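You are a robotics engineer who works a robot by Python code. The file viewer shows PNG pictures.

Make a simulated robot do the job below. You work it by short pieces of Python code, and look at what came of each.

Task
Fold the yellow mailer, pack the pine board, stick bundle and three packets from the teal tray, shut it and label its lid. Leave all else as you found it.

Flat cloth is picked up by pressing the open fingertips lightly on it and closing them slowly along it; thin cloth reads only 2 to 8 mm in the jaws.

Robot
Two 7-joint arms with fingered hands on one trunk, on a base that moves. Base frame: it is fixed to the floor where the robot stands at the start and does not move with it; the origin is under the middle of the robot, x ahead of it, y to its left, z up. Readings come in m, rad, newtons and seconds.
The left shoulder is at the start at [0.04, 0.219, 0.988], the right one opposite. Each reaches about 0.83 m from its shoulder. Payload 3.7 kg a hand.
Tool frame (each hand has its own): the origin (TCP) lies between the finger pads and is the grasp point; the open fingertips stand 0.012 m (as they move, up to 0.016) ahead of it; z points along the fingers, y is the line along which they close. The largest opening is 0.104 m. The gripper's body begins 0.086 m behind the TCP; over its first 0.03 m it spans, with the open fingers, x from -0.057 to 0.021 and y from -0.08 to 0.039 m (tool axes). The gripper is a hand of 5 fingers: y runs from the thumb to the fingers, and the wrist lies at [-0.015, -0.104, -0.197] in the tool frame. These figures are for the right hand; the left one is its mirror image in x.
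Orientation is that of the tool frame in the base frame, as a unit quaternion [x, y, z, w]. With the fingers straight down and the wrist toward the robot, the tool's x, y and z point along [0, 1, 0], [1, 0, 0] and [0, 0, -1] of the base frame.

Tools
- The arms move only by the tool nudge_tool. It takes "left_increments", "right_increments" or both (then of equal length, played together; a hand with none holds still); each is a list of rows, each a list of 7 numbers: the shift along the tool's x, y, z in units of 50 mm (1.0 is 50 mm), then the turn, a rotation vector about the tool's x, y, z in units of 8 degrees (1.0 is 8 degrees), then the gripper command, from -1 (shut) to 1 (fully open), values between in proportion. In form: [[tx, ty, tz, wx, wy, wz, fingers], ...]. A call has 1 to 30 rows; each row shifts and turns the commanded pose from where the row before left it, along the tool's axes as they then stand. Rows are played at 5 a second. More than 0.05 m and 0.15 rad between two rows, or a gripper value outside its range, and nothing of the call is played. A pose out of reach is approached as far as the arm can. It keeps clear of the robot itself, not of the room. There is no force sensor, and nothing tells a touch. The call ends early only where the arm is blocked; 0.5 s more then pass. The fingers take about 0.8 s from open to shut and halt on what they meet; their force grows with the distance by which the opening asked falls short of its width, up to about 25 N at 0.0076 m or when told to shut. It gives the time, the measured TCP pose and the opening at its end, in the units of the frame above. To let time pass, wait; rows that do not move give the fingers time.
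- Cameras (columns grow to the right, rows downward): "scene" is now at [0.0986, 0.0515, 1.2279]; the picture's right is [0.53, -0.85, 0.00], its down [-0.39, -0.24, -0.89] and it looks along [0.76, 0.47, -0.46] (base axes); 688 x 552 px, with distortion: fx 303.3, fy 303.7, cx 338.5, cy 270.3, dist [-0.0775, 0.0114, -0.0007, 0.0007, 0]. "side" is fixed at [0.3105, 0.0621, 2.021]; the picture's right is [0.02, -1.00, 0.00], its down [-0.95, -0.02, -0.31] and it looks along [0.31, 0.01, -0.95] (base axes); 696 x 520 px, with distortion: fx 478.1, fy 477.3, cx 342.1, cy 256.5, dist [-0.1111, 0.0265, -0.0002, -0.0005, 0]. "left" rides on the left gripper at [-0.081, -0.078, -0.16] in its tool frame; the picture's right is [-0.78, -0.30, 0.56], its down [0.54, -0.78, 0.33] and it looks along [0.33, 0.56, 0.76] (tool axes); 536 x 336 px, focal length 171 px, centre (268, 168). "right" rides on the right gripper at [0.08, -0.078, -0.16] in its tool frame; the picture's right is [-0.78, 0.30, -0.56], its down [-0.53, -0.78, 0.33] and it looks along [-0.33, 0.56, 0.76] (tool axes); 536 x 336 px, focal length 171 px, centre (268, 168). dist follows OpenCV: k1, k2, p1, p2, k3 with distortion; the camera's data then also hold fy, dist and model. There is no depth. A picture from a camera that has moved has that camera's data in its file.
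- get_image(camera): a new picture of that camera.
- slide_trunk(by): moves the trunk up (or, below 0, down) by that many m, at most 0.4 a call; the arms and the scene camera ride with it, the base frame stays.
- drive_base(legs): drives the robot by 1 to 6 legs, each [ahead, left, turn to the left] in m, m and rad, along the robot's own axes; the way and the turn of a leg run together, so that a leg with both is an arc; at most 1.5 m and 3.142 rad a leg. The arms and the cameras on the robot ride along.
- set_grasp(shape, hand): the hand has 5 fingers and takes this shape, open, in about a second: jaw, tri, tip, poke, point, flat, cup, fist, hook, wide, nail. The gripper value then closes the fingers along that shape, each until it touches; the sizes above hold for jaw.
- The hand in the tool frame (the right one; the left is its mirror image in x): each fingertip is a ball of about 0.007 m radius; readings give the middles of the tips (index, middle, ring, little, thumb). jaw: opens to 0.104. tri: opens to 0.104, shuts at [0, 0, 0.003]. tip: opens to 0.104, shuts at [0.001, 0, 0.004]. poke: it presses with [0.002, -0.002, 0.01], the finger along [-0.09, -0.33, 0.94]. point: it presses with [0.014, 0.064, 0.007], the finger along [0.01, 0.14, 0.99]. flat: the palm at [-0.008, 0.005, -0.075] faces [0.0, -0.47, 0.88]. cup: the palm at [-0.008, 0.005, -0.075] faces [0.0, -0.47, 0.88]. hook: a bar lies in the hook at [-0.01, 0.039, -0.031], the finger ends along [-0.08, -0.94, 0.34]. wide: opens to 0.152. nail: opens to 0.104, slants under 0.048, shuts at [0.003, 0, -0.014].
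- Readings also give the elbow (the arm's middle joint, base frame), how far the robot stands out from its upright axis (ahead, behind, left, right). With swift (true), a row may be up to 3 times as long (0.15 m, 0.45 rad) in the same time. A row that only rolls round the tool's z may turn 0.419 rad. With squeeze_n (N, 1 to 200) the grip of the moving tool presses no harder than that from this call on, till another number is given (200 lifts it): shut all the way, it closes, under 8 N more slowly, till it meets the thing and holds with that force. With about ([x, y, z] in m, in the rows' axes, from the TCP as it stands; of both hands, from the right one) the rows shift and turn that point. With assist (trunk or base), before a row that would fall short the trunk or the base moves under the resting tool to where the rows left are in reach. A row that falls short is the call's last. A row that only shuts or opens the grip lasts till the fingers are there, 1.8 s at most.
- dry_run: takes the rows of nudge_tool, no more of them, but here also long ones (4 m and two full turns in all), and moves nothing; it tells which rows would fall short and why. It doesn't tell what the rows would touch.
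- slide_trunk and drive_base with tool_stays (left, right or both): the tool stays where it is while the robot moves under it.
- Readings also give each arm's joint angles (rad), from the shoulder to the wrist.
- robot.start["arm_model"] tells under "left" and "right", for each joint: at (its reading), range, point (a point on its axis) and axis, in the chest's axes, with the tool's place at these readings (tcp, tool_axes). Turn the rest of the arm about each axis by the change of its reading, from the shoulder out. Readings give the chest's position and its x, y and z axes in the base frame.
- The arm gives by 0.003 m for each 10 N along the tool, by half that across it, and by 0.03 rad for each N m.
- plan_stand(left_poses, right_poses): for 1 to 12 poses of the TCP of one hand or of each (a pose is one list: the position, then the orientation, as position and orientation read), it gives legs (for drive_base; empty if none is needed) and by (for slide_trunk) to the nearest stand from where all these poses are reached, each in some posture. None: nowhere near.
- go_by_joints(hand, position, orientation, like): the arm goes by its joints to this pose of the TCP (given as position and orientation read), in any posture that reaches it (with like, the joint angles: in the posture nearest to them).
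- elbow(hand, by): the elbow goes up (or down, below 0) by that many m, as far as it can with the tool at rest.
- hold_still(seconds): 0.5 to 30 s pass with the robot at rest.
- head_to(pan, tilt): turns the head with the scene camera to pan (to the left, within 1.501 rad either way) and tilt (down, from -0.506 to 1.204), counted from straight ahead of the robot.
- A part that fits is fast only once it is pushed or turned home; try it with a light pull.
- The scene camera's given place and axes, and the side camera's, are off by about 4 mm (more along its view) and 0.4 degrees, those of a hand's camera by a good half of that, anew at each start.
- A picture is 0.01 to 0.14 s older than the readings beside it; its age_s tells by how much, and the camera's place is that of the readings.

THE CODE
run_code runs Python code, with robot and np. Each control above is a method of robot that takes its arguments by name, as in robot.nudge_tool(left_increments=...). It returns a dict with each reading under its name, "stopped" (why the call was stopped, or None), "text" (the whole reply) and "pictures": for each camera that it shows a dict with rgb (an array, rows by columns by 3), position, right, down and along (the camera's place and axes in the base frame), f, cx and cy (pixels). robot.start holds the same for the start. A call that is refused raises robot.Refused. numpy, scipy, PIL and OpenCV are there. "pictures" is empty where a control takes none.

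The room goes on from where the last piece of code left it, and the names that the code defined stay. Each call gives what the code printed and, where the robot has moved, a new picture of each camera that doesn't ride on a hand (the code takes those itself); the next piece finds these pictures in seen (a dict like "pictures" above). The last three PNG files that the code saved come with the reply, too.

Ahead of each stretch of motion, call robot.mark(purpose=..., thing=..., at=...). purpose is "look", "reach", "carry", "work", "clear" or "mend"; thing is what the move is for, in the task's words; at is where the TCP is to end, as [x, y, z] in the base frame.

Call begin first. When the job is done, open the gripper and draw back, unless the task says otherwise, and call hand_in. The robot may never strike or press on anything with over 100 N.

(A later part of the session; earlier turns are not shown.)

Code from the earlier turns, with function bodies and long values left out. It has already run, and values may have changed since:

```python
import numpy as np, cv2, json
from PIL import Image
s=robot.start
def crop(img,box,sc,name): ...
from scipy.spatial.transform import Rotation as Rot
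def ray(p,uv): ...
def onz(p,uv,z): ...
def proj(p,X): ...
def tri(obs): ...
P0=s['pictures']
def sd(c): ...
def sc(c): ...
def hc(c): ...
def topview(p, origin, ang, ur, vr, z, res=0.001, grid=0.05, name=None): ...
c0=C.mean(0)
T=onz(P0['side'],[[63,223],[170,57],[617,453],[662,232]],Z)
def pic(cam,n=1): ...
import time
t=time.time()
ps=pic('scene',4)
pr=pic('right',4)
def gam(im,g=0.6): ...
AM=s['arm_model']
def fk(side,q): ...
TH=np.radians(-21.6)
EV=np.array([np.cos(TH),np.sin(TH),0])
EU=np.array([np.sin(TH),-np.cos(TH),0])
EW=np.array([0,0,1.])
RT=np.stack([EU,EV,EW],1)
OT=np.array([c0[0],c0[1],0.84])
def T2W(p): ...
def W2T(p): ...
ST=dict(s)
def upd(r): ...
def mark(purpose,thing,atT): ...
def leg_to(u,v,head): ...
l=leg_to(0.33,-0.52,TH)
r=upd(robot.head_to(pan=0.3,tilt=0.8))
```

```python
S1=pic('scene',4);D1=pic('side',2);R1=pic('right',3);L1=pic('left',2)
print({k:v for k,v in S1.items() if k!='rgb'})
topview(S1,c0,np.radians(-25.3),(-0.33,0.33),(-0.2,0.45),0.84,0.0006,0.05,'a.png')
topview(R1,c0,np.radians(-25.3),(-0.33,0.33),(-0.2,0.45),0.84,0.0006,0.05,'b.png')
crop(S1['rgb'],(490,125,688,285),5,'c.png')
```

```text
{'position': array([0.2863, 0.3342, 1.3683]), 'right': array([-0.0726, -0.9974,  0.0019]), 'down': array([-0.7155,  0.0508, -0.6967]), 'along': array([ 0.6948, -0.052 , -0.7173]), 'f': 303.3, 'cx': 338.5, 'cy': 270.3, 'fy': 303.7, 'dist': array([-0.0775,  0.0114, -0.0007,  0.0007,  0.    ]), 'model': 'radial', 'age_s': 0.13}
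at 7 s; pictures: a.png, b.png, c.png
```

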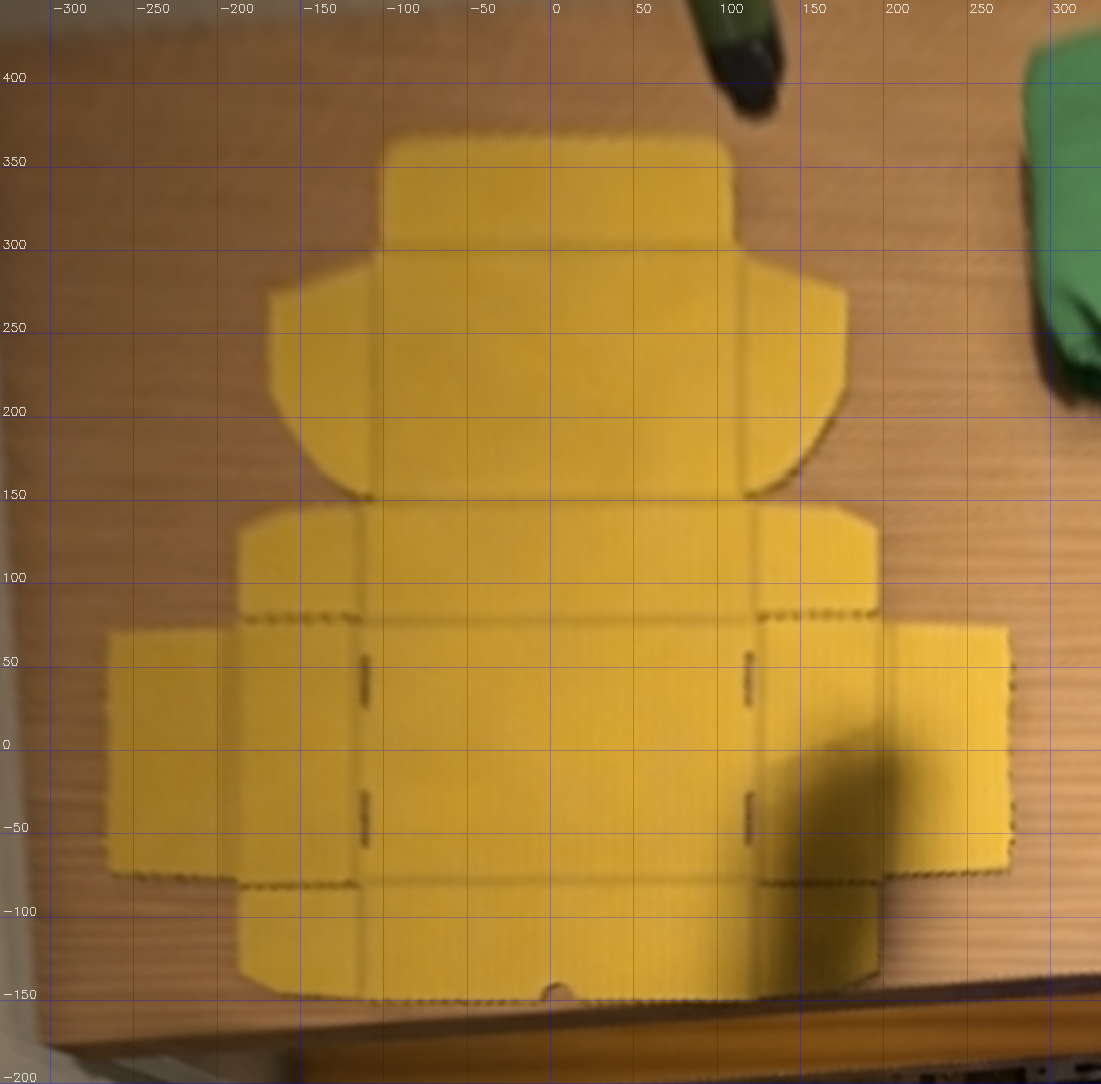

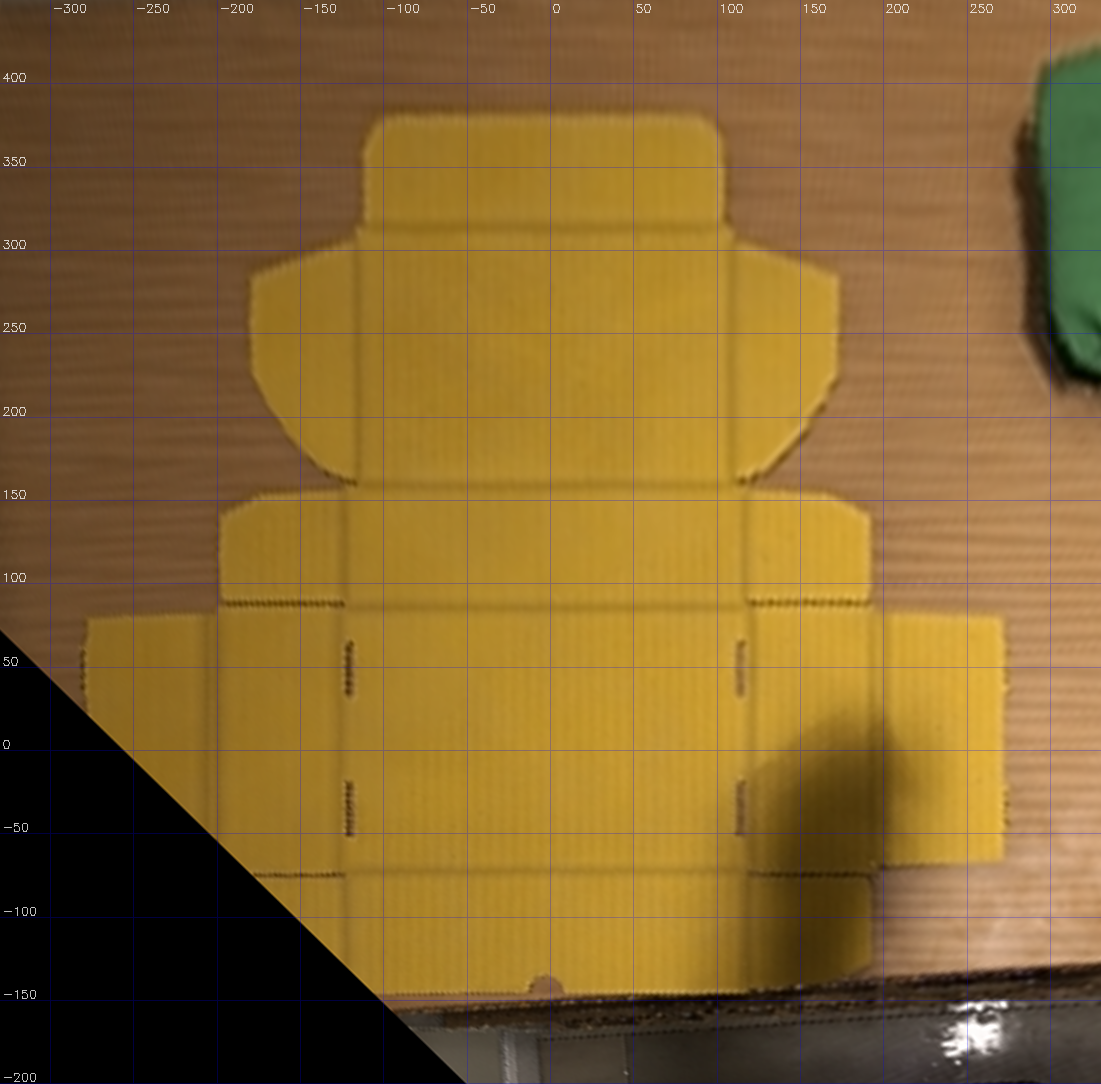

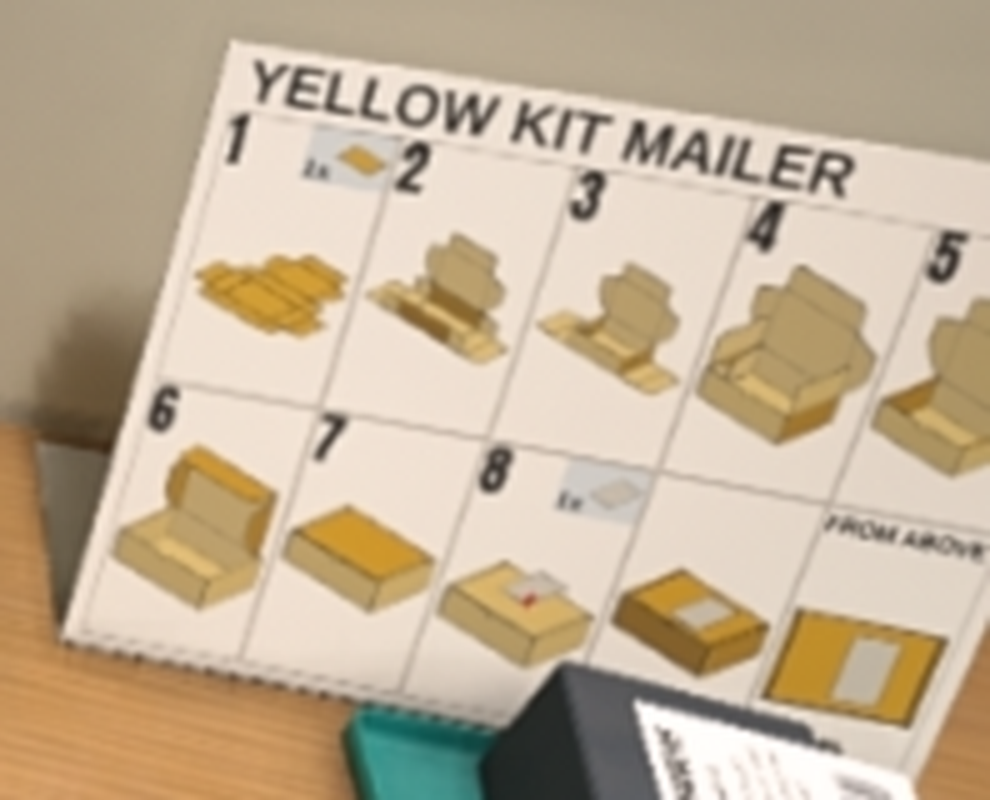

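```python
def pose(side,r=None):
    r=r or ST
    return np.array(r[side+'_position']),Rot.from_quat(r[side+'_orientation']).as_matrix()
def tipsW(side,r=None):
    r=r or ST;p,R=pose(side,r);return np.array(r[side+'_fingertips'])@R.T+p
def showtips(p,tips,box,sc,g=0.6):
    im=Image.fromarray(gam(p['rgb'],g)).crop(box);im=np.array(im.resize((int(im.width*sc),int(im.height*sc)),Image.BICUBIC))
    for t in tips:
        uv=proj(p,t)[0];d=(t-p['position'])@p['along']
        cv2.circle(im,(int((uv[0]-box[0])*sc),int((uv[1]-box[1])*sc)),int(0.007*p['f']/d*sc),(255,0,0),1)
    return im
ST1=dict(ST)
a=showtips(S1,tipsW('right'),(335,115,445,215),9);Image.fromarray(a).save('a.png')
a=showtips(S1,tipsW('left'),(15,125,155,235),7);Image.fromarray(a).save('b.png')
a=showtips(R1,tipsW('right'),(220,130,330,280),7);Image.fromarray(a).save('c.png')
```

```text
at 7 s; pictures: a.png, b.png, c.png
```

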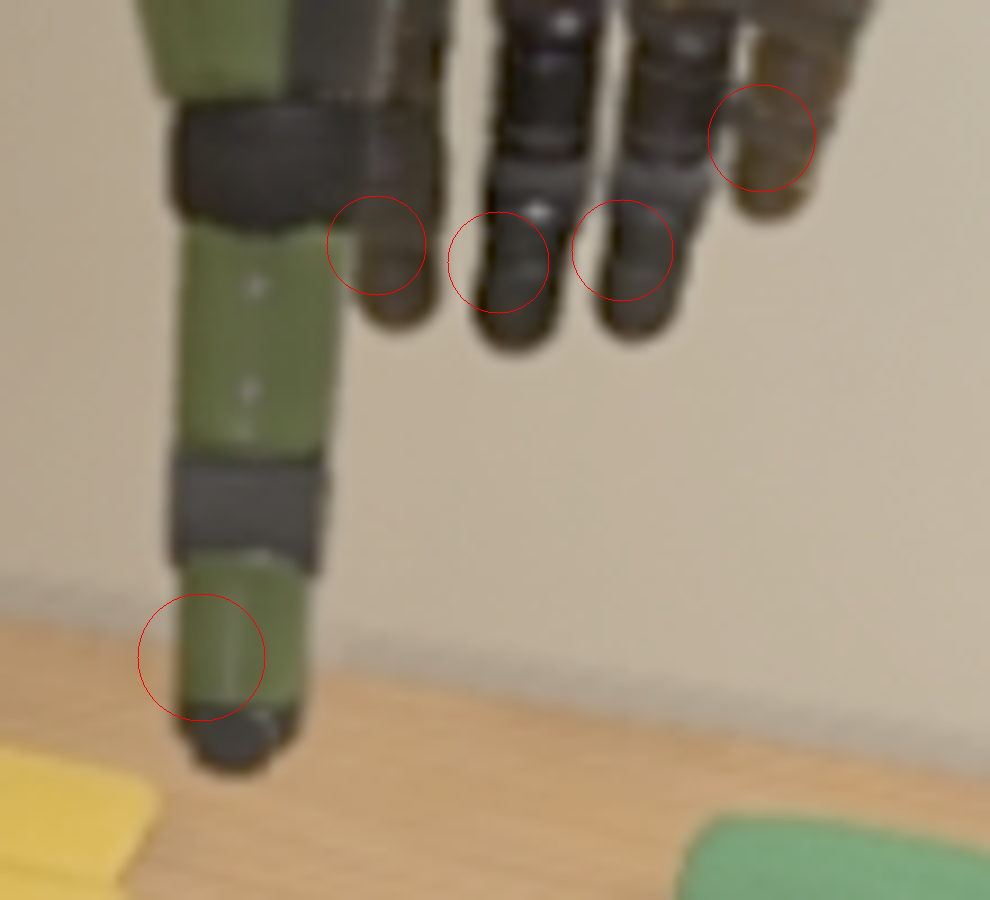

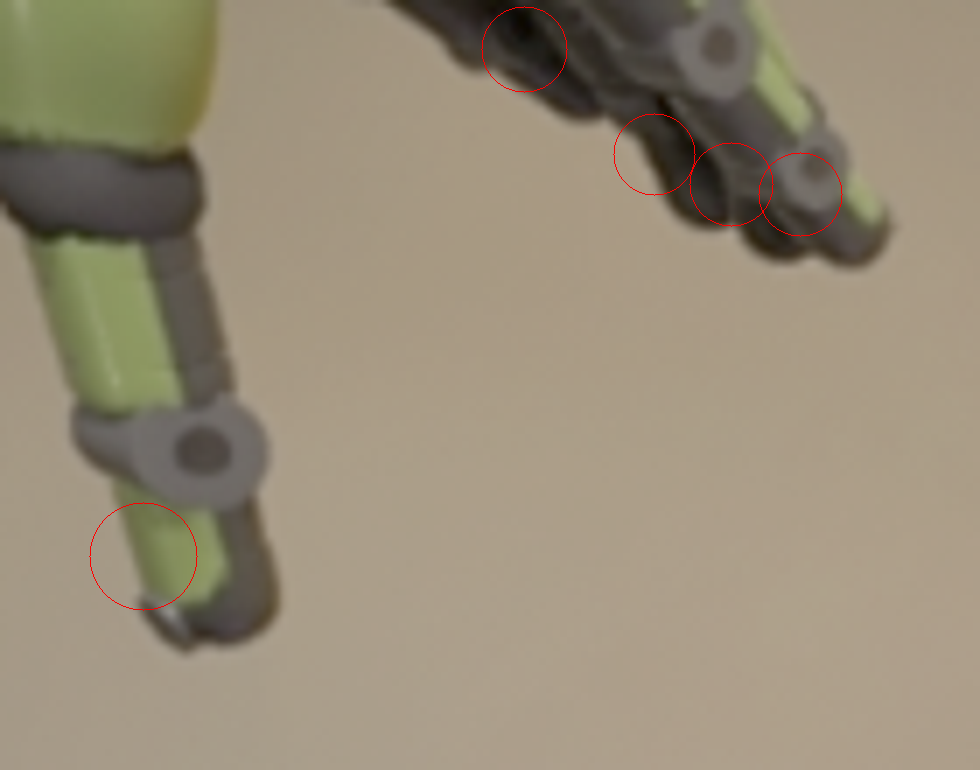

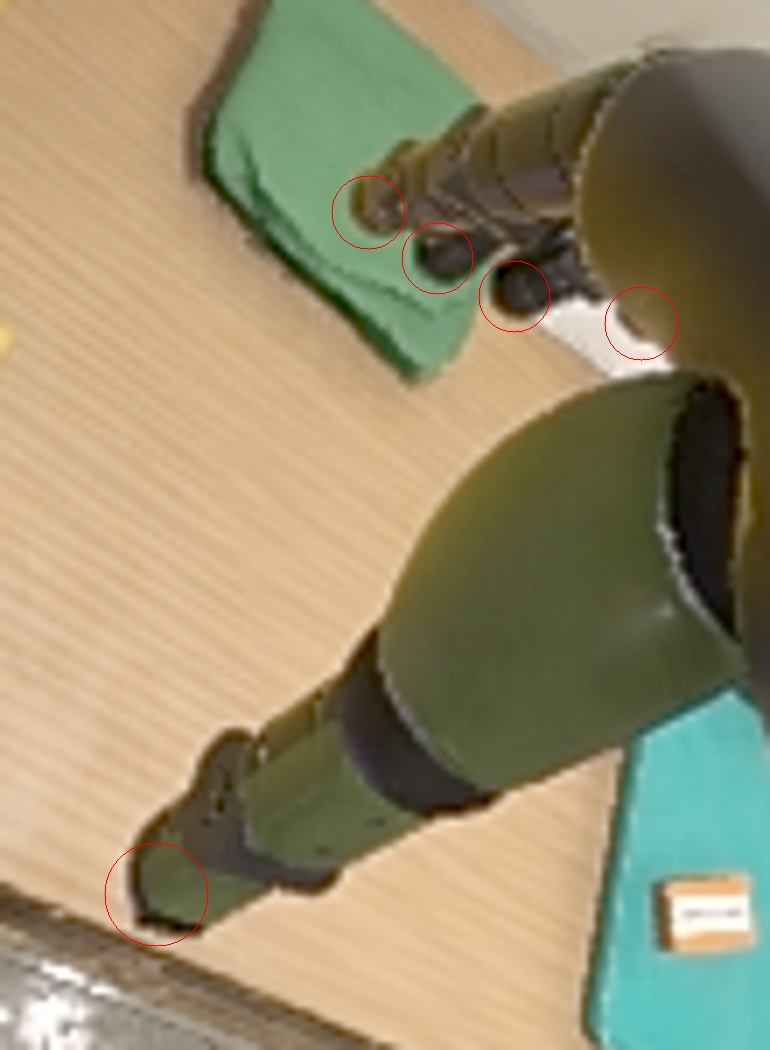

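```python
from scipy.optimize import least_squares
ang0=np.radians(-25.3);res=0.001;ur=(-0.33,0.33);vr=(-0.2,0.45)
def feat(im):
    f=im.astype('f4')+3;y=np.log(f[...,1]/f[...,2]);g=np.log(f[...,1])
    y=cv2.GaussianBlur(y,(0,0),1.5);y=y-cv2.GaussianBlur(y,(0,0),12)
    g=cv2.GaussianBlur(g,(0,0),1.5);g=g-cv2.GaussianBlur(g,(0,0),6)
    return y+1.5*g
def tv2w(px):
    ev=np.array([np.cos(ang0),np.sin(ang0),0]);eu=np.array([np.sin(ang0),-np.cos(ang0),0])
    return np.array([c0[0],c0[1],0.84])+(ur[0]+px[0]*res)*eu+(vr[1]-px[1]*res)*ev
fp=[(-275,72),(-275,-72),(275,72),(275,-72),(-118,42),(-118,-42),(118,42),(118,-42),(-195,80),(195,80),(-195,-80),(195,-80),(-115,153),(115,153),(-177,276),(177,276),(-110,303),(110,303),(-100,368),(100,368),(-190,140),(190,140),(0,-145)]
ref=feat(topview(P0['side'],c0,ang0,ur,vr,0.84,res,None))
views=[('side',P0['side']),('scene',ps),('right',pr),('left',P0['left']),('scene',S1),('right',R1),('left',L1)]
OBS=[]
for vi,(cam,p) in enumerate(views):
    tv=topview(p,c0,ang0,ur,vr,0.84,res,None);f=feat(tv);n=0
    for j,(a,b) in enumerate(fp):
        x,y=a+330,450-b;h=24;m=16
        if vi==0: OBS.append((vi,j,proj(p,tv2w((x,y)))[0]));continue
        if tv[max(0,y-h-m):y+h+m,max(0,x-h-m):x+h+m].max(2).min()<25: continue
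        mm=cv2.matchTemplate(f[y-h-m:y+h+m+1,x-h-m:x+h+m+1],ref[y-h:y+h+1,x-h:x+h+1],cv2.TM_CCOEFF_NORMED)
        iy,ix=np.unravel_index(mm.argmax(),mm.shape)
        if mm.max()<0.75 or min(iy,ix)==0 or max(iy,ix)==2*m: continue
        sub=lambda a,b,c:0.5*(a-c)/(a-2*b+c)
        dx=ix-m+sub(*mm[iy,ix-1:ix+2]);dy=iy-m+sub(*mm[iy-1:iy+2,ix])
        OBS.append((vi,j,proj(p,tv2w((x+dx,y+dy)))[0]));n+=1
    print(cam,n)
ANC=[]
def anc(vi,st,side,org,sc,d):
    t=tipsW(side,st)
    for i,c in d.items(): ANC.append((vi,t[i],np.array(org)+np.array(c)/sc))
anc(4,ST1,'right',(335,115),9,{0:(397,290),1:(516,310),2:(634,300),3:(768,180),4:(238,705)})
anc(4,ST1,'left',(15,125),7,{4:(225,590),0:(852,232)})
anc(5,ST1,'right',(220,130),7,{0:(378,206),1:(444,254),2:(519,287),4:(175,875)})
anc(1,s,'right',(410,180),6,{4:(222,895),1:(410,622),2:(492,630),3:(597,570)})
anc(1,s,'left',(100,150),6,{4:(398,878),0:(872,668)})
cams=['side','scene','right','left']
def corr(p,e):
    q=dict(p);R=np.stack([p['right'],p['down'],p['along']],1);U,_,Vt=np.linalg.svd(R);R=U@Vt
    q['position']=np.array(p['position'])+R@e[:3];R2=R@Rot.from_rotvec(e[3:]).as_matrix()
    q['right'],q['down'],q['along']=R2.T;return q
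X0=np.array([tv2w((a+330,450-b)) for a,b in fp])
def resid(x):
    E=x[:24].reshape(4,6);z=x[24];X=np.c_[x[25:].reshape(-1,2),np.full(len(fp),z)]
    V=[corr(p,E[cams.index(c)]) for c,p in views];out=[]
    for vi,j,uv in OBS: out+=list((proj(V[vi],X[j])[0]-uv)/0.5)
    for vi,t,uv in ANC: out+=list((proj(V[vi],t)[0]-uv)/1.2)
    for i,k in enumerate([1,1,0.6,0.6]): out+=list(E[i]/(k*np.array([.003,.003,.005,.005,.005,.005])))
    return np.array(out)
sol=least_squares(resid,np.r_[np.zeros(24),0.84,X0[:,:2].ravel()],loss='soft_l1',x_scale=0.003)
CE=dict(zip(cams,sol.x[:24].reshape(4,6)));print({k:(v*1000).round(1) for k,v in CE.items()},sol.x[24],np.sqrt(np.mean(sol.fun**2)))
print(np.sqrt(np.linalg.inv(sol.jac.T@sol.jac)[24,24]))
print(sol.fun[2*len(OBS):2*len(OBS)+2*len(ANC)].reshape(-1,2).round(1))
print((sol.x[25:].reshape(-1,2)-X0[:,:2]).mean(0))
```

```text
side 0
scene 13
right 11
left 11
scene 22
right 19
left 19
{'side': array([ 0.8, -0.1, -5.2,  1.7, -1.1,  0.6]), 'scene': array([-1.8, -3. , -8.4, -0.5, -4.4,  2. ]), 'right': array([-1.1,  1.2, -4.1, -1.5, -2. , -2.6]), 'left': array([-1.5, -0.5,  0.2, -0.2,  2.7, -0.1])} 0.8396409905850932 0.5437007184583221
0.0012128591134560997
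[[-0.5 -0.2]
 [-0.4 -0.5]
 [-0.1 -0.7]
 [ 0.1  0.4]
 [-1.3 -0.3]
 [-0.   0.5]
 [-0.1 -0. ]
 [-0.2 -0.1]
 [-0.  -0.3]
 [ 0.1  0.2]
 [-0.6 -0.9]
 [-0.1 -0.6]
 [ 0.5  0.2]
 [ 0.9 -0.4]
 [ 0.5  0.6]
 [ 1.1  0.2]
 [ 0.5  0.6]]
[0.00385818 0.00267678]
at 7 s; pictures: none, as the robot has not moved
```

```python
def cpic(cam,n=1): return corr(pic(cam,n),CE[cam])
R1c=corr(R1,CE['right']);S1c=corr(S1,CE['scene']);D0c=corr(P0['side'],CE['side'])
cc=np.array(c0)+[0.0039,0.0027,0]
def prof(p,axis,lo,hi,rng):
    if axis=='u': tv=topview(p,cc,ang0,rng,(lo,hi),0.8396,0.0002,None);g=tv.astype('f4').mean(0);x=np.arange(rng[0],rng[1],0.0002)[:len(g)]
    else: tv=topview(p,cc,ang0,(lo,hi),rng,0.8396,0.0002,None);g=tv.astype('f4').mean(1);x=np.arange(rng[1],rng[0],-0.0002)[:len(g)]
    from scipy.signal import find_peaks
    from scipy.ndimage import gaussian_filter1d as gf
    G=np.log(g[:,1]);G=gf(G,3)-gf(G,40);pk,_=find_peaks(-G,prominence=0.025)
    Y=np.abs(np.gradient(gf(np.log(g[:,1]/(g[:,2]+3)),4)));ek,_=find_peaks(Y,height=0.008)
    print(axis,lo,hi,'dark',(x[pk]*1000).round(1),'edges',(x[ek]*1000).round(1))
for p in (R1c,D0c,S1c):
    prof(p,'u',0.062,0.07,(-0.29,0.29));prof(p,'u',0.035,0.05,(-0.29,0.29));prof(p,'u',0.095,0.125,(-0.22,0.22));prof(p,'u',0.23,0.265,(-0.2,0.2));prof(p,'u',0.32,0.345,(-0.2,0.2))
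    prof(p,'v',-0.09,-0.04,(-0.16,0.39));prof(p,'v',0.02,0.07,(-0.16,0.39));print()
topview(R1c,cc,ang0,(0.08,0.30),(-0.1,0.17),0.8396,0.00025,0.02,'a.png');
```

```text
u 0.062 0.07 dark [-278.4 -240.  -205.  -198.6 -161.8 -125.  -104.6    3.4   19.    49.8
   80.   123.6  163.   179.   195.   203.8  237.2  277. ] edges [-278.8 -273.2 -200.   121.4  126.4  201.6  270.2  277.6]
u 0.035 0.05 dark [-280.  -240.6 -204.8 -198.4 -160.8 -126.  -119.6  -27.8  -12.2    3.2
   26.2   49.6   57.4   73.    88.   115.8  123.8  155.8  195.4  203.6
  244.8  277.4] edges [-280.8 -278.4 -275.6 -203.6 -200.  -124.2 -121.  -118.6 -114.   110.2
  116.6  122.   126.   197.2  270.8  278. ]
u 0.095 0.125 dark [-199.4 -172.2 -121.8   94.8  118.8  147.6  197.4] edges [-199.8 -193.8  190.2  197.6]
u 0.23 0.265 dark [-181.2 -145.8 -114.   -76.2    8.8  110.8  137.8  177.8] edges [-181.6 -174.8 -112.2  170.4  178.2]
u 0.32 0.345 dark [-113.2  -19.6  109. ] edges [-113.6 -106.2  101.6  110. ]
v -0.09 -0.04 dark [ 378.   331.4  306.4  283.8  151.2  106.8   78.4  -15.4  -80.2 -130.8
 -155. ] edges [ 379.4  367.6  303.4 -151.2 -155.2]
v 0.02 0.07 dark [ 378.6  352.2  306.6  206.4  152.   104.6   78.6  -59.6  -80.  -112.6] edges [ 380.   367.8   80.6   76.4 -151.2 -154.  -156.4]

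u 0.062 0.07 dark [-279.4 -239.6 -204.8 -167.6 -125.2   49.2  123.6  148.4  195.6  204.
  237.2  276.6] edges [-280.   270.6  276.6]
u 0.035 0.05 dark [-280.4 -247.8 -204.4 -152.4 -119.4   26.6  115.8  155.6  195.6  204.
  237.6  277.4] edges [-280.8 -272.6 -125.4 -121.  -117.6 -112.4  109.6  116.8  122.2  270.8
  278. ]
u 0.095 0.125 dark [-200.4 -171.8 -121.8   94.4  119.   147.4  196.6] edges [-200.6  190.   196.8]
u 0.23 0.265 dark [-181.8 -145.6 -114.   -83.4  111.2  138.4  177.2] edges [-182.  -173.2  170.6  177.6]
u 0.32 0.345 dark [-114.    59.2  108.4] edges [-114.  -105.8  101.   109. ]
v -0.09 -0.04 dark [ 378.4  328.4  306.4  171.6  150.8  104.2   78.   -16.   -80.6 -131.8] edges [ 378.8  370.  -150.8 -156.4]
v 0.02 0.07 dark [ 379.2  349.2  306.6  203.   151.8  102.6   78.2  -58.8  -80.4 -157.4] edges [ 370.6 -149.8 -154.6 -158. ]

u 0.062 0.07 dark [-280.4 -239.8 -203.  -165.  -124.8   10.4  123.4  148.   195.6  204.
  245.2  276.4] edges [270.6 276.6]
u 0.035 0.05 dark [-281.2 -237.8 -202.4 -167.8 -119.   -12.4  115.4  124.2  155.8  195.6
  203.8  237.6  277.6] edges [-281.2 -120.8 -117.  -110.8  109.6  113.4  116.6  122.   271.4  278.2]
u 0.095 0.125 dark [-200.8 -171.8 -121.4  119.2  162.4  198. ] edges [-201.   190.6  197.4]
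u 0.23 0.265 dark [-182.2 -145.  -113.   -83.8  111.6  139.   178.2] edges [-182.2 -171.   170.8  178.4]
u 0.32 0.345 dark [-113.8  -40.8  109.6] edges [-114.6  100.6  110.2]
v -0.09 -0.04 dark [ 378.   304.6  149.8   77.6  -54.4  -80.8 -117.2 -155.4] edges [-150.  -153.2 -156.2]
v 0.02 0.07 dark [377.8 305.  151.2  78.  -58.4 -80.4] edges [-149.8 -157.4]
at 7 s; pictures: a.png
```

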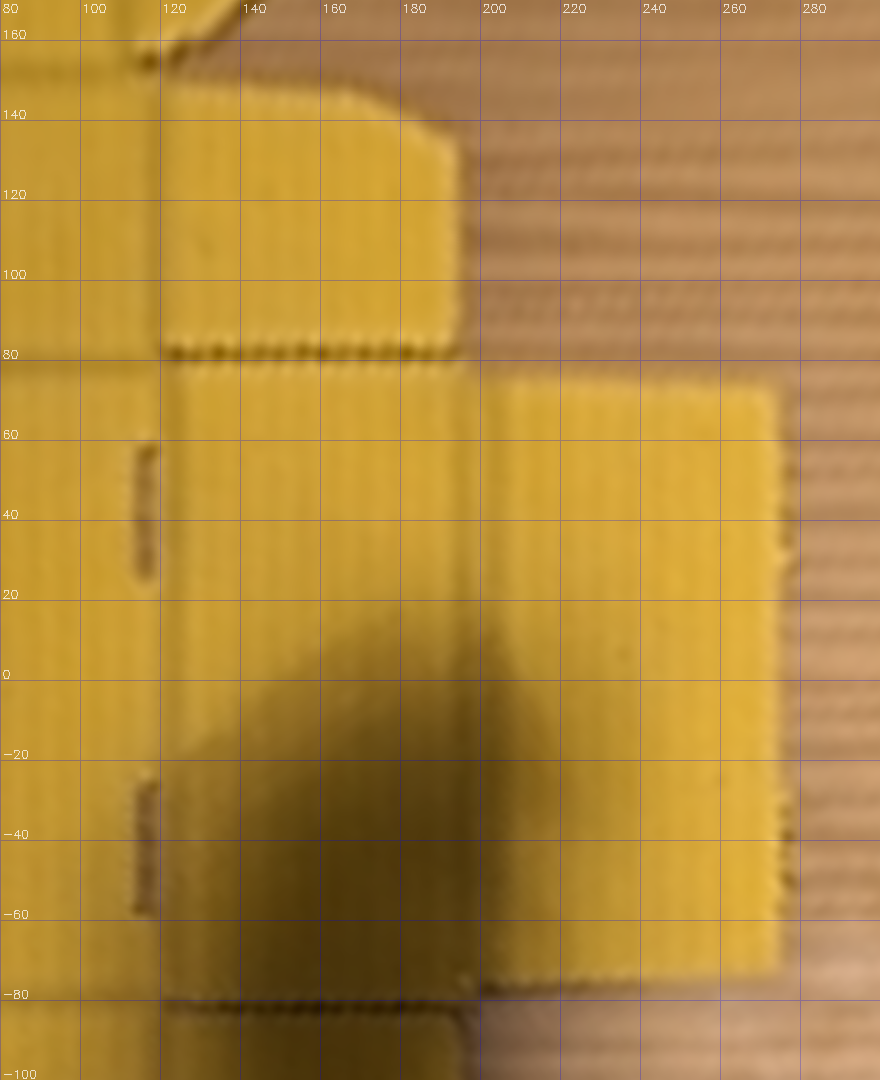

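```python
from scipy.interpolate import PchipInterpolator
from scipy.spatial.transform import Slerp
d2r=np.radians
def Rz(a): return Rot.from_euler('z',a,degrees=True).as_matrix()
def Rx(a): return Rot.from_euler('x',a,degrees=True).as_matrix()
def Ry(a): return Rot.from_euler('y',a,degrees=True).as_matrix()
R0=np.array([[-1,0,0],[0,1,0],[0,0,-1.]])
def ori(yaw=0,pitch=0,roll=0): return Rz(yaw)@R0@Ry(roll)@Rx(-pitch)
BOX={'p':np.r_[W2T(cc)[:2]+[-0.001,-0.0008],0.],'yaw':-3.7}
ZT=-0.0004  # top of flat blank in table frame
def B2T(p,B=None): B=B or BOX;return np.array(p,float)@Rz(B['yaw']).T+B['p']
def T2B(p,B=None): B=B or BOX;return (np.array(p,float)-B['p'])@Rz(B['yaw'])
def RB(R,B=None): B=B or BOX;return Rz(B['yaw'])@R
def poseT(side): p,R=pose(side);return W2T(p),RT.T@R
def tipsT(side): return W2T(tipsW(side))
CMD={h:[*poseT(h),1.0] for h in('left','right')}
def G(gap): return float(np.clip(gap/0.104*2-1,-1,1))
# ---- box model
ANG=dict(F=0,Bk=0,FR=0,FL=0,BR=0,BL=0,R1=0,R2=0,R3=0,L1=0,L2=0,L3=0,Lid=0,Tk=0,DR=0,DL=0)
def panels(A):
    def H(pt,ax,a):
        M=np.eye(4);R=Rot.from_rotvec(np.array(ax,float)*d2r(a)).as_matrix();pt=np.array(pt,float)/1000;M[:3,:3]=R;M[:3,3]=pt-R@pt;return M
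    out={}
    def add(n,M,poly):
        P=np.c_[np.array(poly,float)/1000,np.zeros(len(poly)),np.ones(len(poly))];out[n]=(P@M.T)[:,:3]
    I=np.eye(4);add('base',I,[(-124.3,-79.3),(124.3,-79.3),(124.3,79.3),(-124.3,79.3)])
    for n,sv in(('F',-1),('Bk',1)):
        M=H((0,sv*79.3,0),(sv,0,0),A[n]);add(n,M,[(-120.3,sv*79.3),(120.3,sv*79.3),(120.3,sv*152.6),(-120.3,sv*152.6)])
        for m,su in(('R',1),('L',-1)):
            k=n[0]+m;add(k,M@H((su*120.3,0,0),(0,-su,0),A[k]),[(su*a,sv*b) for a,b in[(120.3,83),(195.5,83),(195.5,135),(170,148),(120.3,150)]])
    Ml=M@H((0,152.6,0),(1,0,0),A['Lid']);add('Lid',Ml,[(-112.5,152.6),(112.5,152.6),(112.5,307.4),(-112.5,307.4)])
    add('Tk',Ml@H((0,307.4,0),(1,0,0),A['Tk']),[(-108,307.4),(108,307.4),(107,360),(102,370),(90,375),(-90,375),(-102,370),(-107,360)])
    for m,su in(('R',1),('L',-1)):
        add('D'+m,Ml@H((su*112.5,0,0),(0,-su,0),A['D'+m]),[(su*a,b) for a,b in[(112.5,154),(125,159),(140,170),(160,193),(176.5,222),(176.5,278),(112.5,300)]])
        M1=H((su*124.3,0,0),(0,-su,0),A[m+'1']);add(m+'1',M1,[(su*124.3,-80.5),(su*196.5,-80.5),(su*196.5,80.5),(su*124.3,80.5)])
        M2=M1@H((su*196.5,0,0),(0,-su,0),A[m+'2']);add(m+'2',M2,[(su*196.5,-77),(su*204.5,-77),(su*204.5,77),(su*196.5,77)])
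        M3=M2@H((su*204.5,0,0),(0,-su,0),A[m+'3']);add(m+'3',M3,[(su*204.5,-76.5),(su*275.5,-73),(su*275.5,73),(su*204.5,76.5)])
    return out
def view(p,centerT=None,half=0.3,size=1000,A=None,B=None,tips=False,g=0.8,pts=None,box=None):
    if box is None:
        c=T2W(centerT if centerT is not None else B2T([0,0.02,0.05],B));uv=proj(p,c)[0];h=half*p['f']/((c-p['position'])@p['along'])
        Hh,W=p['rgb'].shape[:2];box=(int(max(0,uv[0]-h)),int(max(0,uv[1]-h*0.8)),int(min(W,uv[0]+h)),int(min(Hh,uv[1]+h*0.8)))
    sc=size/max(box[2]-box[0],box[3]-box[1])
    im=Image.fromarray(gam(p['rgb'],g)).crop(box);im=np.array(im.resize((int(im.width*sc),int(im.height*sc)),Image.BICUBIC))
    f=lambda X:((proj(p,T2W(X))-box[:2])*sc)
    ok=lambda X:((T2W(X)-p['position'])@p['along']>0.02).all()
    if A is not None:
        for n,P in panels(A).items():
            X=B2T(P,B)
            if ok(X): cv2.polylines(im,[(f(X)*16).astype('i4')],True,(255,0,0) if n!='base' else(0,0,255),1,cv2.LINE_AA,4)
    if tips:
        for hnd in('left','right'):
            for t in tipsT(hnd):
                if ok(t): cv2.circle(im,tuple(f(t)[0].astype(int).tolist()),3,(0,255,255),-1)
    if pts is not None:
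        for t in pts: cv2.circle(im,tuple(f(t)[0].astype(int).tolist()),3,(255,0,255),-1)
    view.last=(box,sc);return im
def save(im,n): Image.fromarray(im).save(n)
# ---- paths
def plan(L=None,R=None,n=None,v=0.04,w=0.135,smooth=True):
    W={h:[CMD[h]]+[list(x) for x in ws] for h,ws in(('left',L),('right',R)) if ws}
    m=len(next(iter(W.values())))-1
    for ws in W.values():
        for i in range(1,len(ws)):
            for j in range(3):
                if ws[i][j] is None: ws[i][j]=ws[i-1][j]
    if n is None: n=[None]*m
    n=list(n)
    for i in range(m):
        if n[i] is None:
            n[i]=max([1]+[int(np.ceil(max(np.linalg.norm(np.array(ws[i+1][0])-ws[i][0])/v,Rot.from_matrix(ws[i][1].T@ws[i+1][1]).magnitude()/w)-1e-6)) for ws in W.values()])
    while True:
        t=np.r_[0,np.cumsum(n)];ts=np.arange(t[-1]+1);out={};bad=set()
        for h,ws in W.items():
            P=np.array([x[0] for x in ws],float)
            P=PchipInterpolator(t,P)(ts) if smooth and m>1 else np.stack([np.interp(ts,t,P[:,k]) for k in range(3)],1)
            Rs=Slerp(t,Rot.from_matrix([x[1] for x in ws]))(ts).as_matrix();g=np.interp(ts,t,[x[2] for x in ws])
            rows=[]
            for i in range(1,len(ts)):
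                d=Rs[i-1].T@(P[i]-P[i-1]);rv=Rot.from_matrix(Rs[i-1].T@Rs[i]).as_rotvec()
                if np.linalg.norm(d)>0.0495 or np.linalg.norm(rv)>0.149: bad.add(int(np.searchsorted(t,i)-1))
                rows.append([*map(float,d/0.05),*map(float,rv/d2r(8)),float(np.clip(g[i],-1,1))])
            out[h]=dict(rows=rows,P=P,R=Rs,g=g)
        if not bad: return out
        for b in bad: n[b]+=1
def chestT():
    return W2T(ST['chest position']),RT.T@np.array(ST['chest axes']).T
def ik_path(h,P,Rs,q=None,chest=None):
    cp,cR=chest or chestT();q=np.array(ST[h+'_joint angles'] if q is None else q,float);rg=np.array(AM[h]['range']);log=[]
    for p,R in zip(P,Rs):
        pc=cR.T@(p-cp);Rc=cR.T@R
        for it in range(25):
            t,Rr,pts,ax=fk(h,q);e=np.r_[pc-t,0.2*Rot.from_matrix(Rc@Rr.T).as_rotvec()]
            if np.linalg.norm(e)<2e-4:break
            J=np.r_[np.cross(ax,t-pts).T,0.2*ax.T]
            mg=np.minimum(q-rg[:,0],rg[:,1]-q);Wt=np.diag(np.clip(mg/0.5,0.05,1))
            q=np.clip(q+Wt@J.T@np.linalg.solve(J@Wt@J.T+1e-5*np.eye(6),e)*0.8,rg[:,0],rg[:,1])
        log.append((q.copy(),np.linalg.norm(e),cR@pts[3]+cp,cR@pts[5]+cp))
    return log
def check(pl,verbose=True):
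    for h,d in pl.items():
        lg=ik_path(h,d['P'],d['R']);E=np.array([x[2] for x in lg]);Wr=np.array([x[3] for x in lg])
        print(h,len(d['rows']),'rows; ik err',round(max(x[1] for x in lg),4),'q end',lg[-1][0].round(2),'elbow min u,w',E[:,0].min().round(3),E[:,2].min().round(3),'max v',E[:,1].max().round(3),'wrist min u,w',Wr[:,0].min().round(3),Wr[:,2].min().round(3))
    N=len(next(iter(pl.values()))['rows']);k=int(np.ceil(N/30));kw={}
    for h,d in pl.items():
        idx=list(range(0,N,k))+[N];rows=[]
        for a,b in zip(idx[:-1],idx[1:]):
            rows.append([*map(float,d['R'][a].T@(d['P'][b]-d['P'][a])/0.05),*map(float,Rot.from_matrix(d['R'][a].T@d['R'][b]).as_rotvec()/d2r(8)),float(np.clip(d['g'][b],-1,1))])
        kw[h+'_increments']=rows
    r=robot.dry_run(**kw);txt='\n'.join(l for l in r['text'].split('\n') if 'fingertips at' not in l);print('dry:',txt);return 'every row is in reach' in txt
def status(hs=('left','right')):
    for h in hs:
        p,R=poseT(h);e=p-CMD[h][0];er=Rot.from_matrix(R@CMD[h][1].T).as_rotvec()
        print(h,'T',p.round(4),'err mm',(e*1000).round(1),'deg',np.degrees(er).round(1),'gap',ST[h+'_finger_gap'],'q',ST[h+'_joint angles'],'elbow',W2T(ST[h+'_elbow']).round(2))
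def run(pl,**kw):
    N=len(next(iter(pl.values()))['rows']);k=int(np.ceil(N/30));cuts=np.linspace(0,N,k+1).round().astype(int)
    for a,b in zip(cuts[:-1],cuts[1:]):
        r=upd(robot.nudge_tool(**{h+'_increments':d['rows'][a:b] for h,d in pl.items()},**kw))
        for h,d in pl.items(): CMD[h]=[d['P'][b].copy(),d['R'][b].copy(),float(d['g'][b])]
        run.last=r
        extra=[l for l in r['text'].split('\n') if not l.startswith(('clock','left_','right_','trunk travel','robot x','stands out','chest','head pan'))]
        if extra: print('TEXT:',extra)
        if r['stopped']:
            print('STOPPED',r['stopped']);status();return False
    status(list(pl));return True
def resync(h): p,R=poseT(h);CMD[h][0]=p;CMD[h][1]=R
save(view(S1c,half=0.4,A=ANG),'a.png')
RL=RB(ori(-90,0.6));zc=ZT+0.0105
pl=plan(L=[(B2T([-0.035,-0.06,0.12]),RB(ori(-75,0.6)),1),(B2T([-0.035,-0.012,0.025]),RL,1),(B2T([-0.035,-0.012,zc-0.0025]),RL,1)],n=[None,4,3])
check(pl)
```

```text
left 18 rows; ik err 0.0002 q end [ 1.05  0.75 -0.71  0.72  1.61 -1.74 -1.77] elbow min u,w -0.182 0.211 max v -0.27 wrist min u,w -0.151 0.204
dry: every row is in reach
at 7 s; pictures: scene, side, a.png
```

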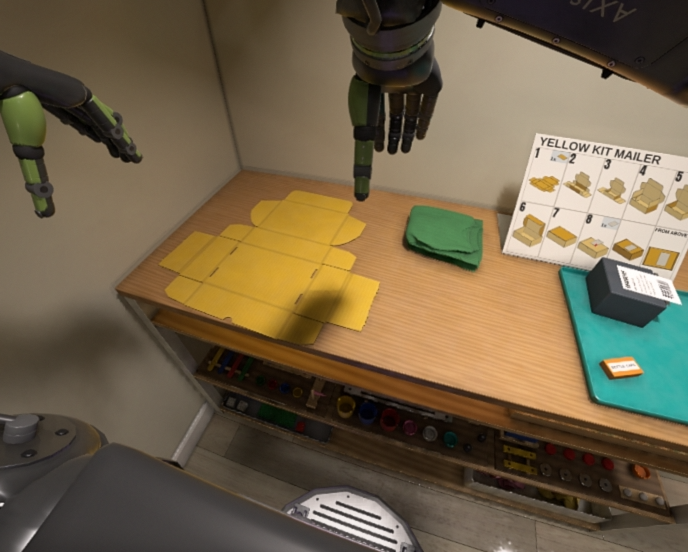

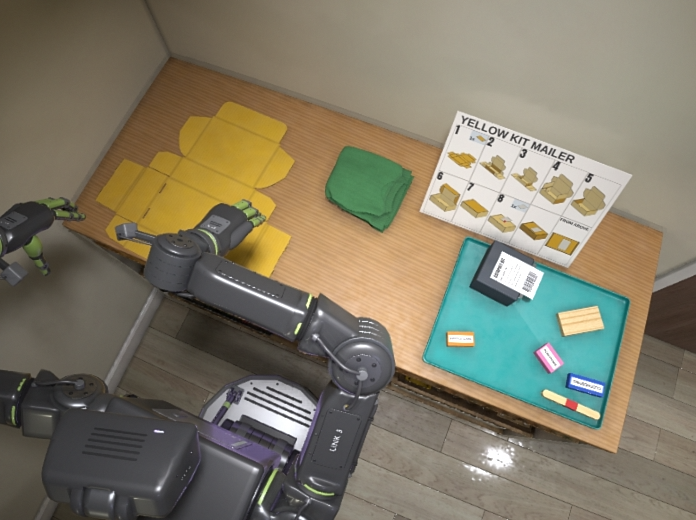

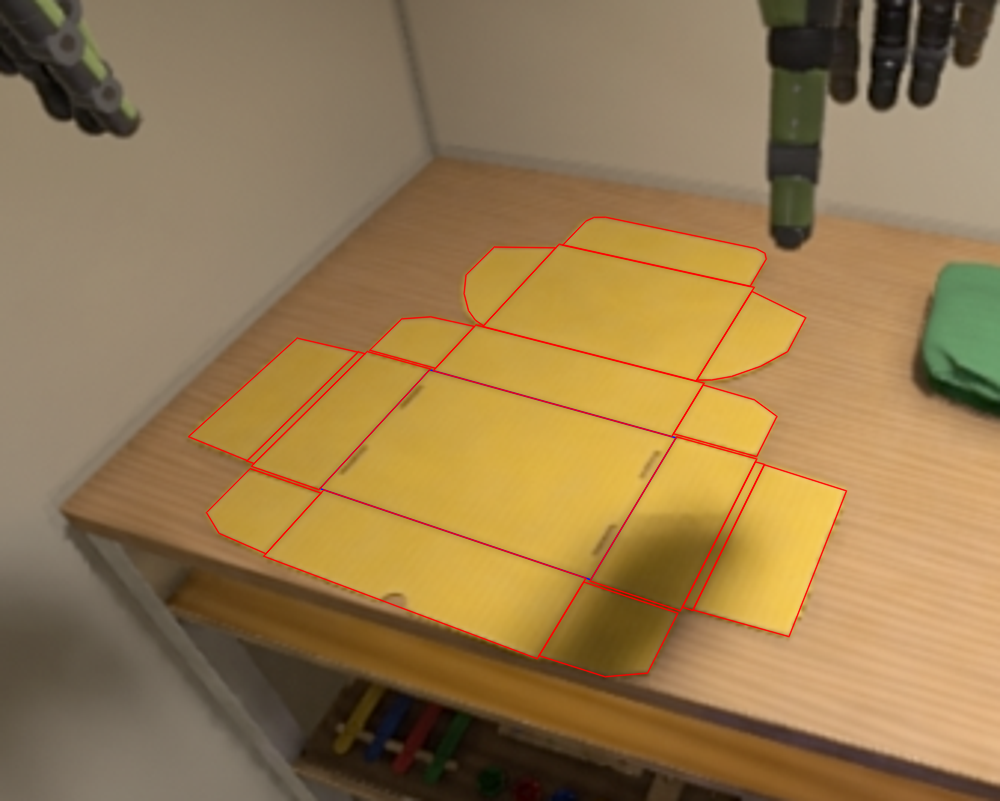

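```python
mark('reach','yellow mailer',pl['left']['P'][-1])
run(pl)
print(T2B(tipsT('left')).round(4));print(ST['left_fingertips']);print(ST['chest position'],ST['stands out'])
```

```text
TEXT: ["left joints allow a turn about the tool's z of: [0.349, -3.142]"]
left T [-0.0423 -0.0072  0.0118] err mm [-1.6  0.7  4.2] deg [ 0.4 -0.9  0.1] gap 0.1032 q [1.04, 0.747, -0.656, 0.737, 1.583, -1.763, -1.766] elbow [-0.07 -0.27  0.21]
[[ 0.0216 -0.0177  0.0097]
 [ 0.0219 -0.      0.0101]
 [ 0.0233  0.0171  0.0131]
 [ 0.0192  0.0311  0.0323]
 [-0.0966 -0.0122  0.0078]]
[[-0.0064, 0.0582, 0.0035], [0.0113, 0.0585, 0.0032], [0.0284, 0.06, 0.0004], [0.0426, 0.0564, -0.0188], [-0.0006, -0.06, 0.0025]]
[0.1871, 0.346, 1.1577] [0.583, 0.348, 0.557, 0.277]
at 11 s; pictures: scene, side
```

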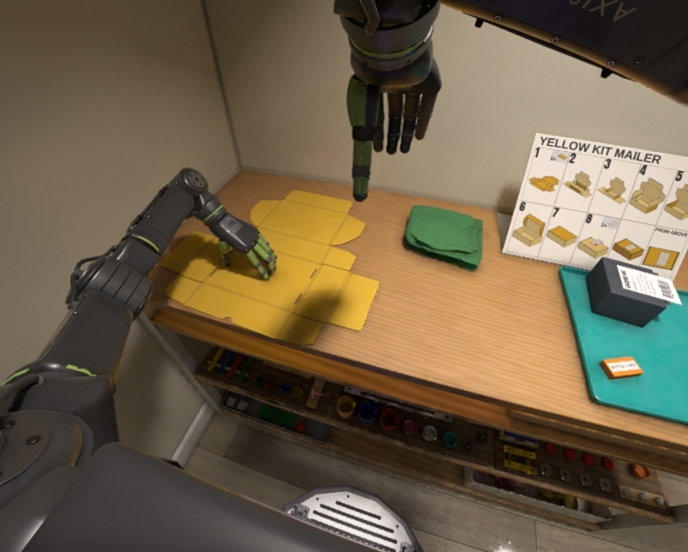

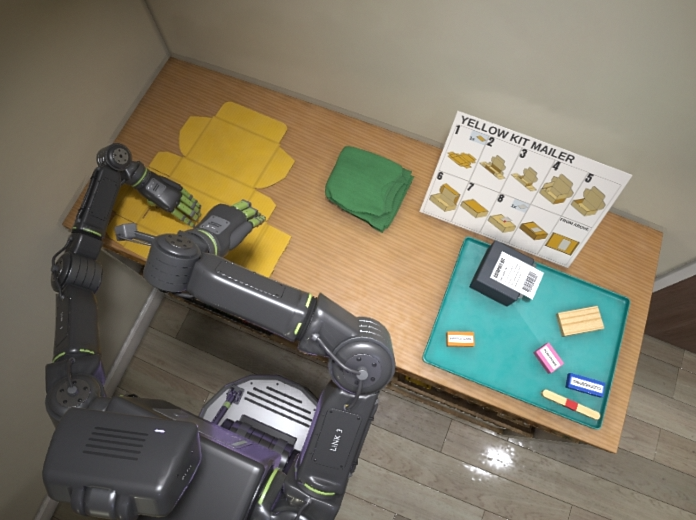

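```python
Lp=cpic('left',3);Sp=cpic('scene',3)
save(view(Lp,box=(0,0,536,336),A=ANG,tips=True,size=1200),'a.png')
save(view(Sp,centerT=B2T([-0.03,0,0.03]),half=0.13,tips=True),'b.png')
```

```text
at 11 s; pictures: a.png, b.png
```

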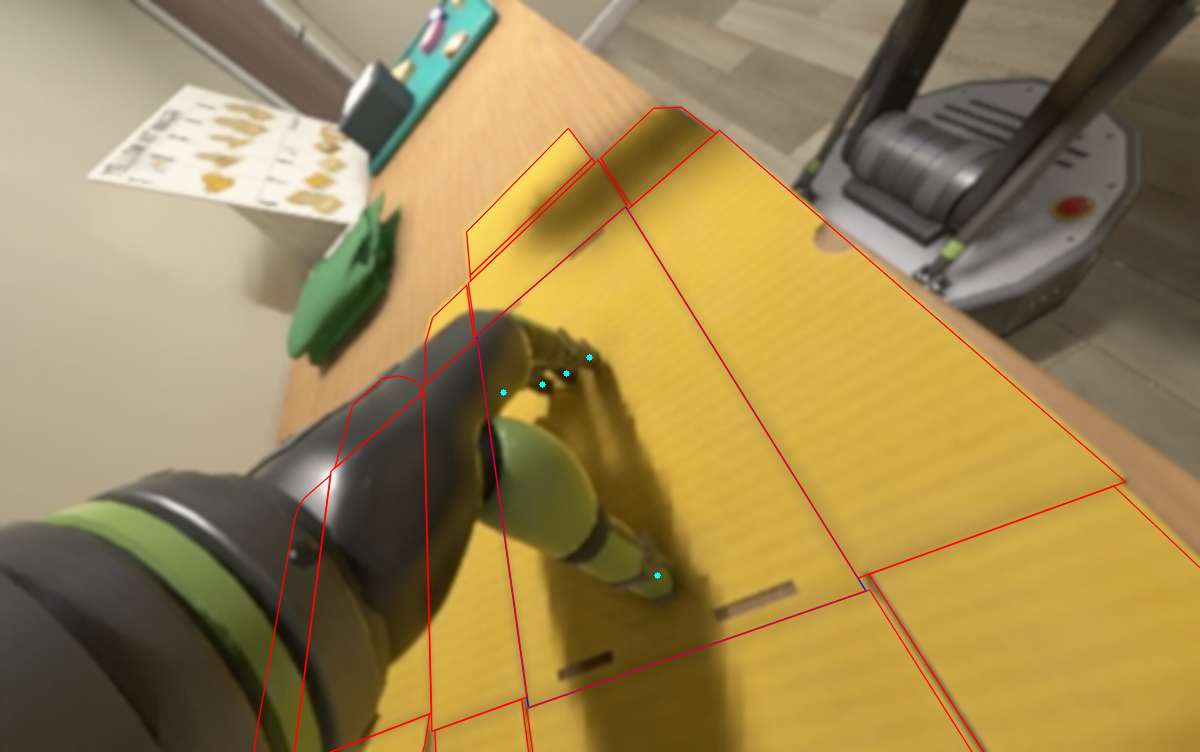

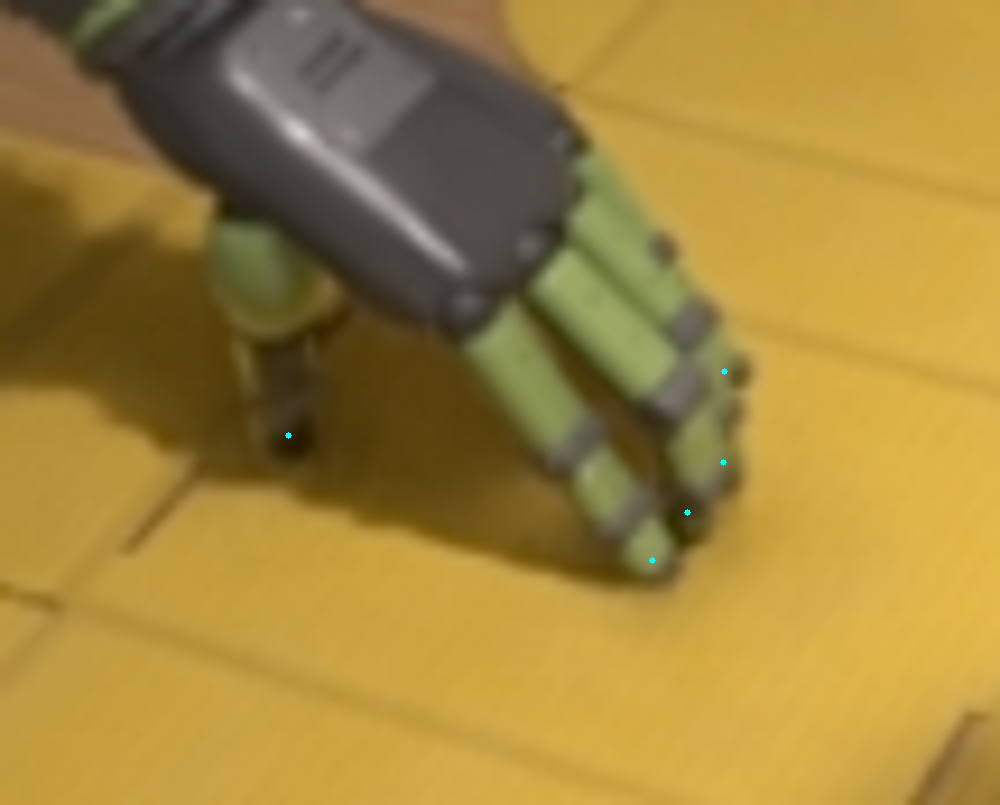

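```python
Bn={'p':np.array([0.105,-0.057,0.]),'yaw':0.0}
mark('reach','yellow mailer',B2T([0.10,-0.19,0.05],Bn))
r=upd(robot.set_grasp(shape='nail',hand='right'));print(ST['right_fingertips'],ST['right_finger_gap'])
pL=T2B(CMD['left'][0]);RLb=Rz(-BOX['yaw'])@CMD['left'][1]
def mixB(a,b,t): return {'p':a['p']*(1-t)+b['p']*t,'yaw':a['yaw']*(1-t)+b['yaw']*t}
Bm=mixB(BOX,Bn,0.5)
pl=plan(L=[(B2T(pL,Bm),RB(RLb,Bm),1),(B2T(pL,Bn),RB(RLb,Bn),1)],
        R=[(np.array([0.25,-0.20,0.20]),ori(25,10),0.3),(B2T([0.10,-0.17,0.05],Bn),ori(45,20),G(0.044))],n=[6,6])
check(pl)
```

```text
[[-0.0001, 0.0579, 0.0021], [-0.0088, -0.0038, -0.0416], [-0.0245, -0.0071, -0.0518], [-0.0365, -0.009, -0.0565], [0.0008, -0.0591, 0.0019]] 0.098
left 12 rows; ik err 0.0001 q end [ 0.68  0.87 -0.56  1.48  1.64 -1.54 -1.24] elbow min u,w -0.1 0.163 max v -0.27 wrist min u,w -0.146 0.204
right 12 rows; ik err 0.0009 q end [ 1.79 -0.15 -2.16  2.22 -2.86  1.27 -1.02] elbow min u,w 0.51 0.336 max v -0.166 wrist min u,w 0.282 0.2
dry: every row is in reach
at 12 s; pictures: scene, side
```

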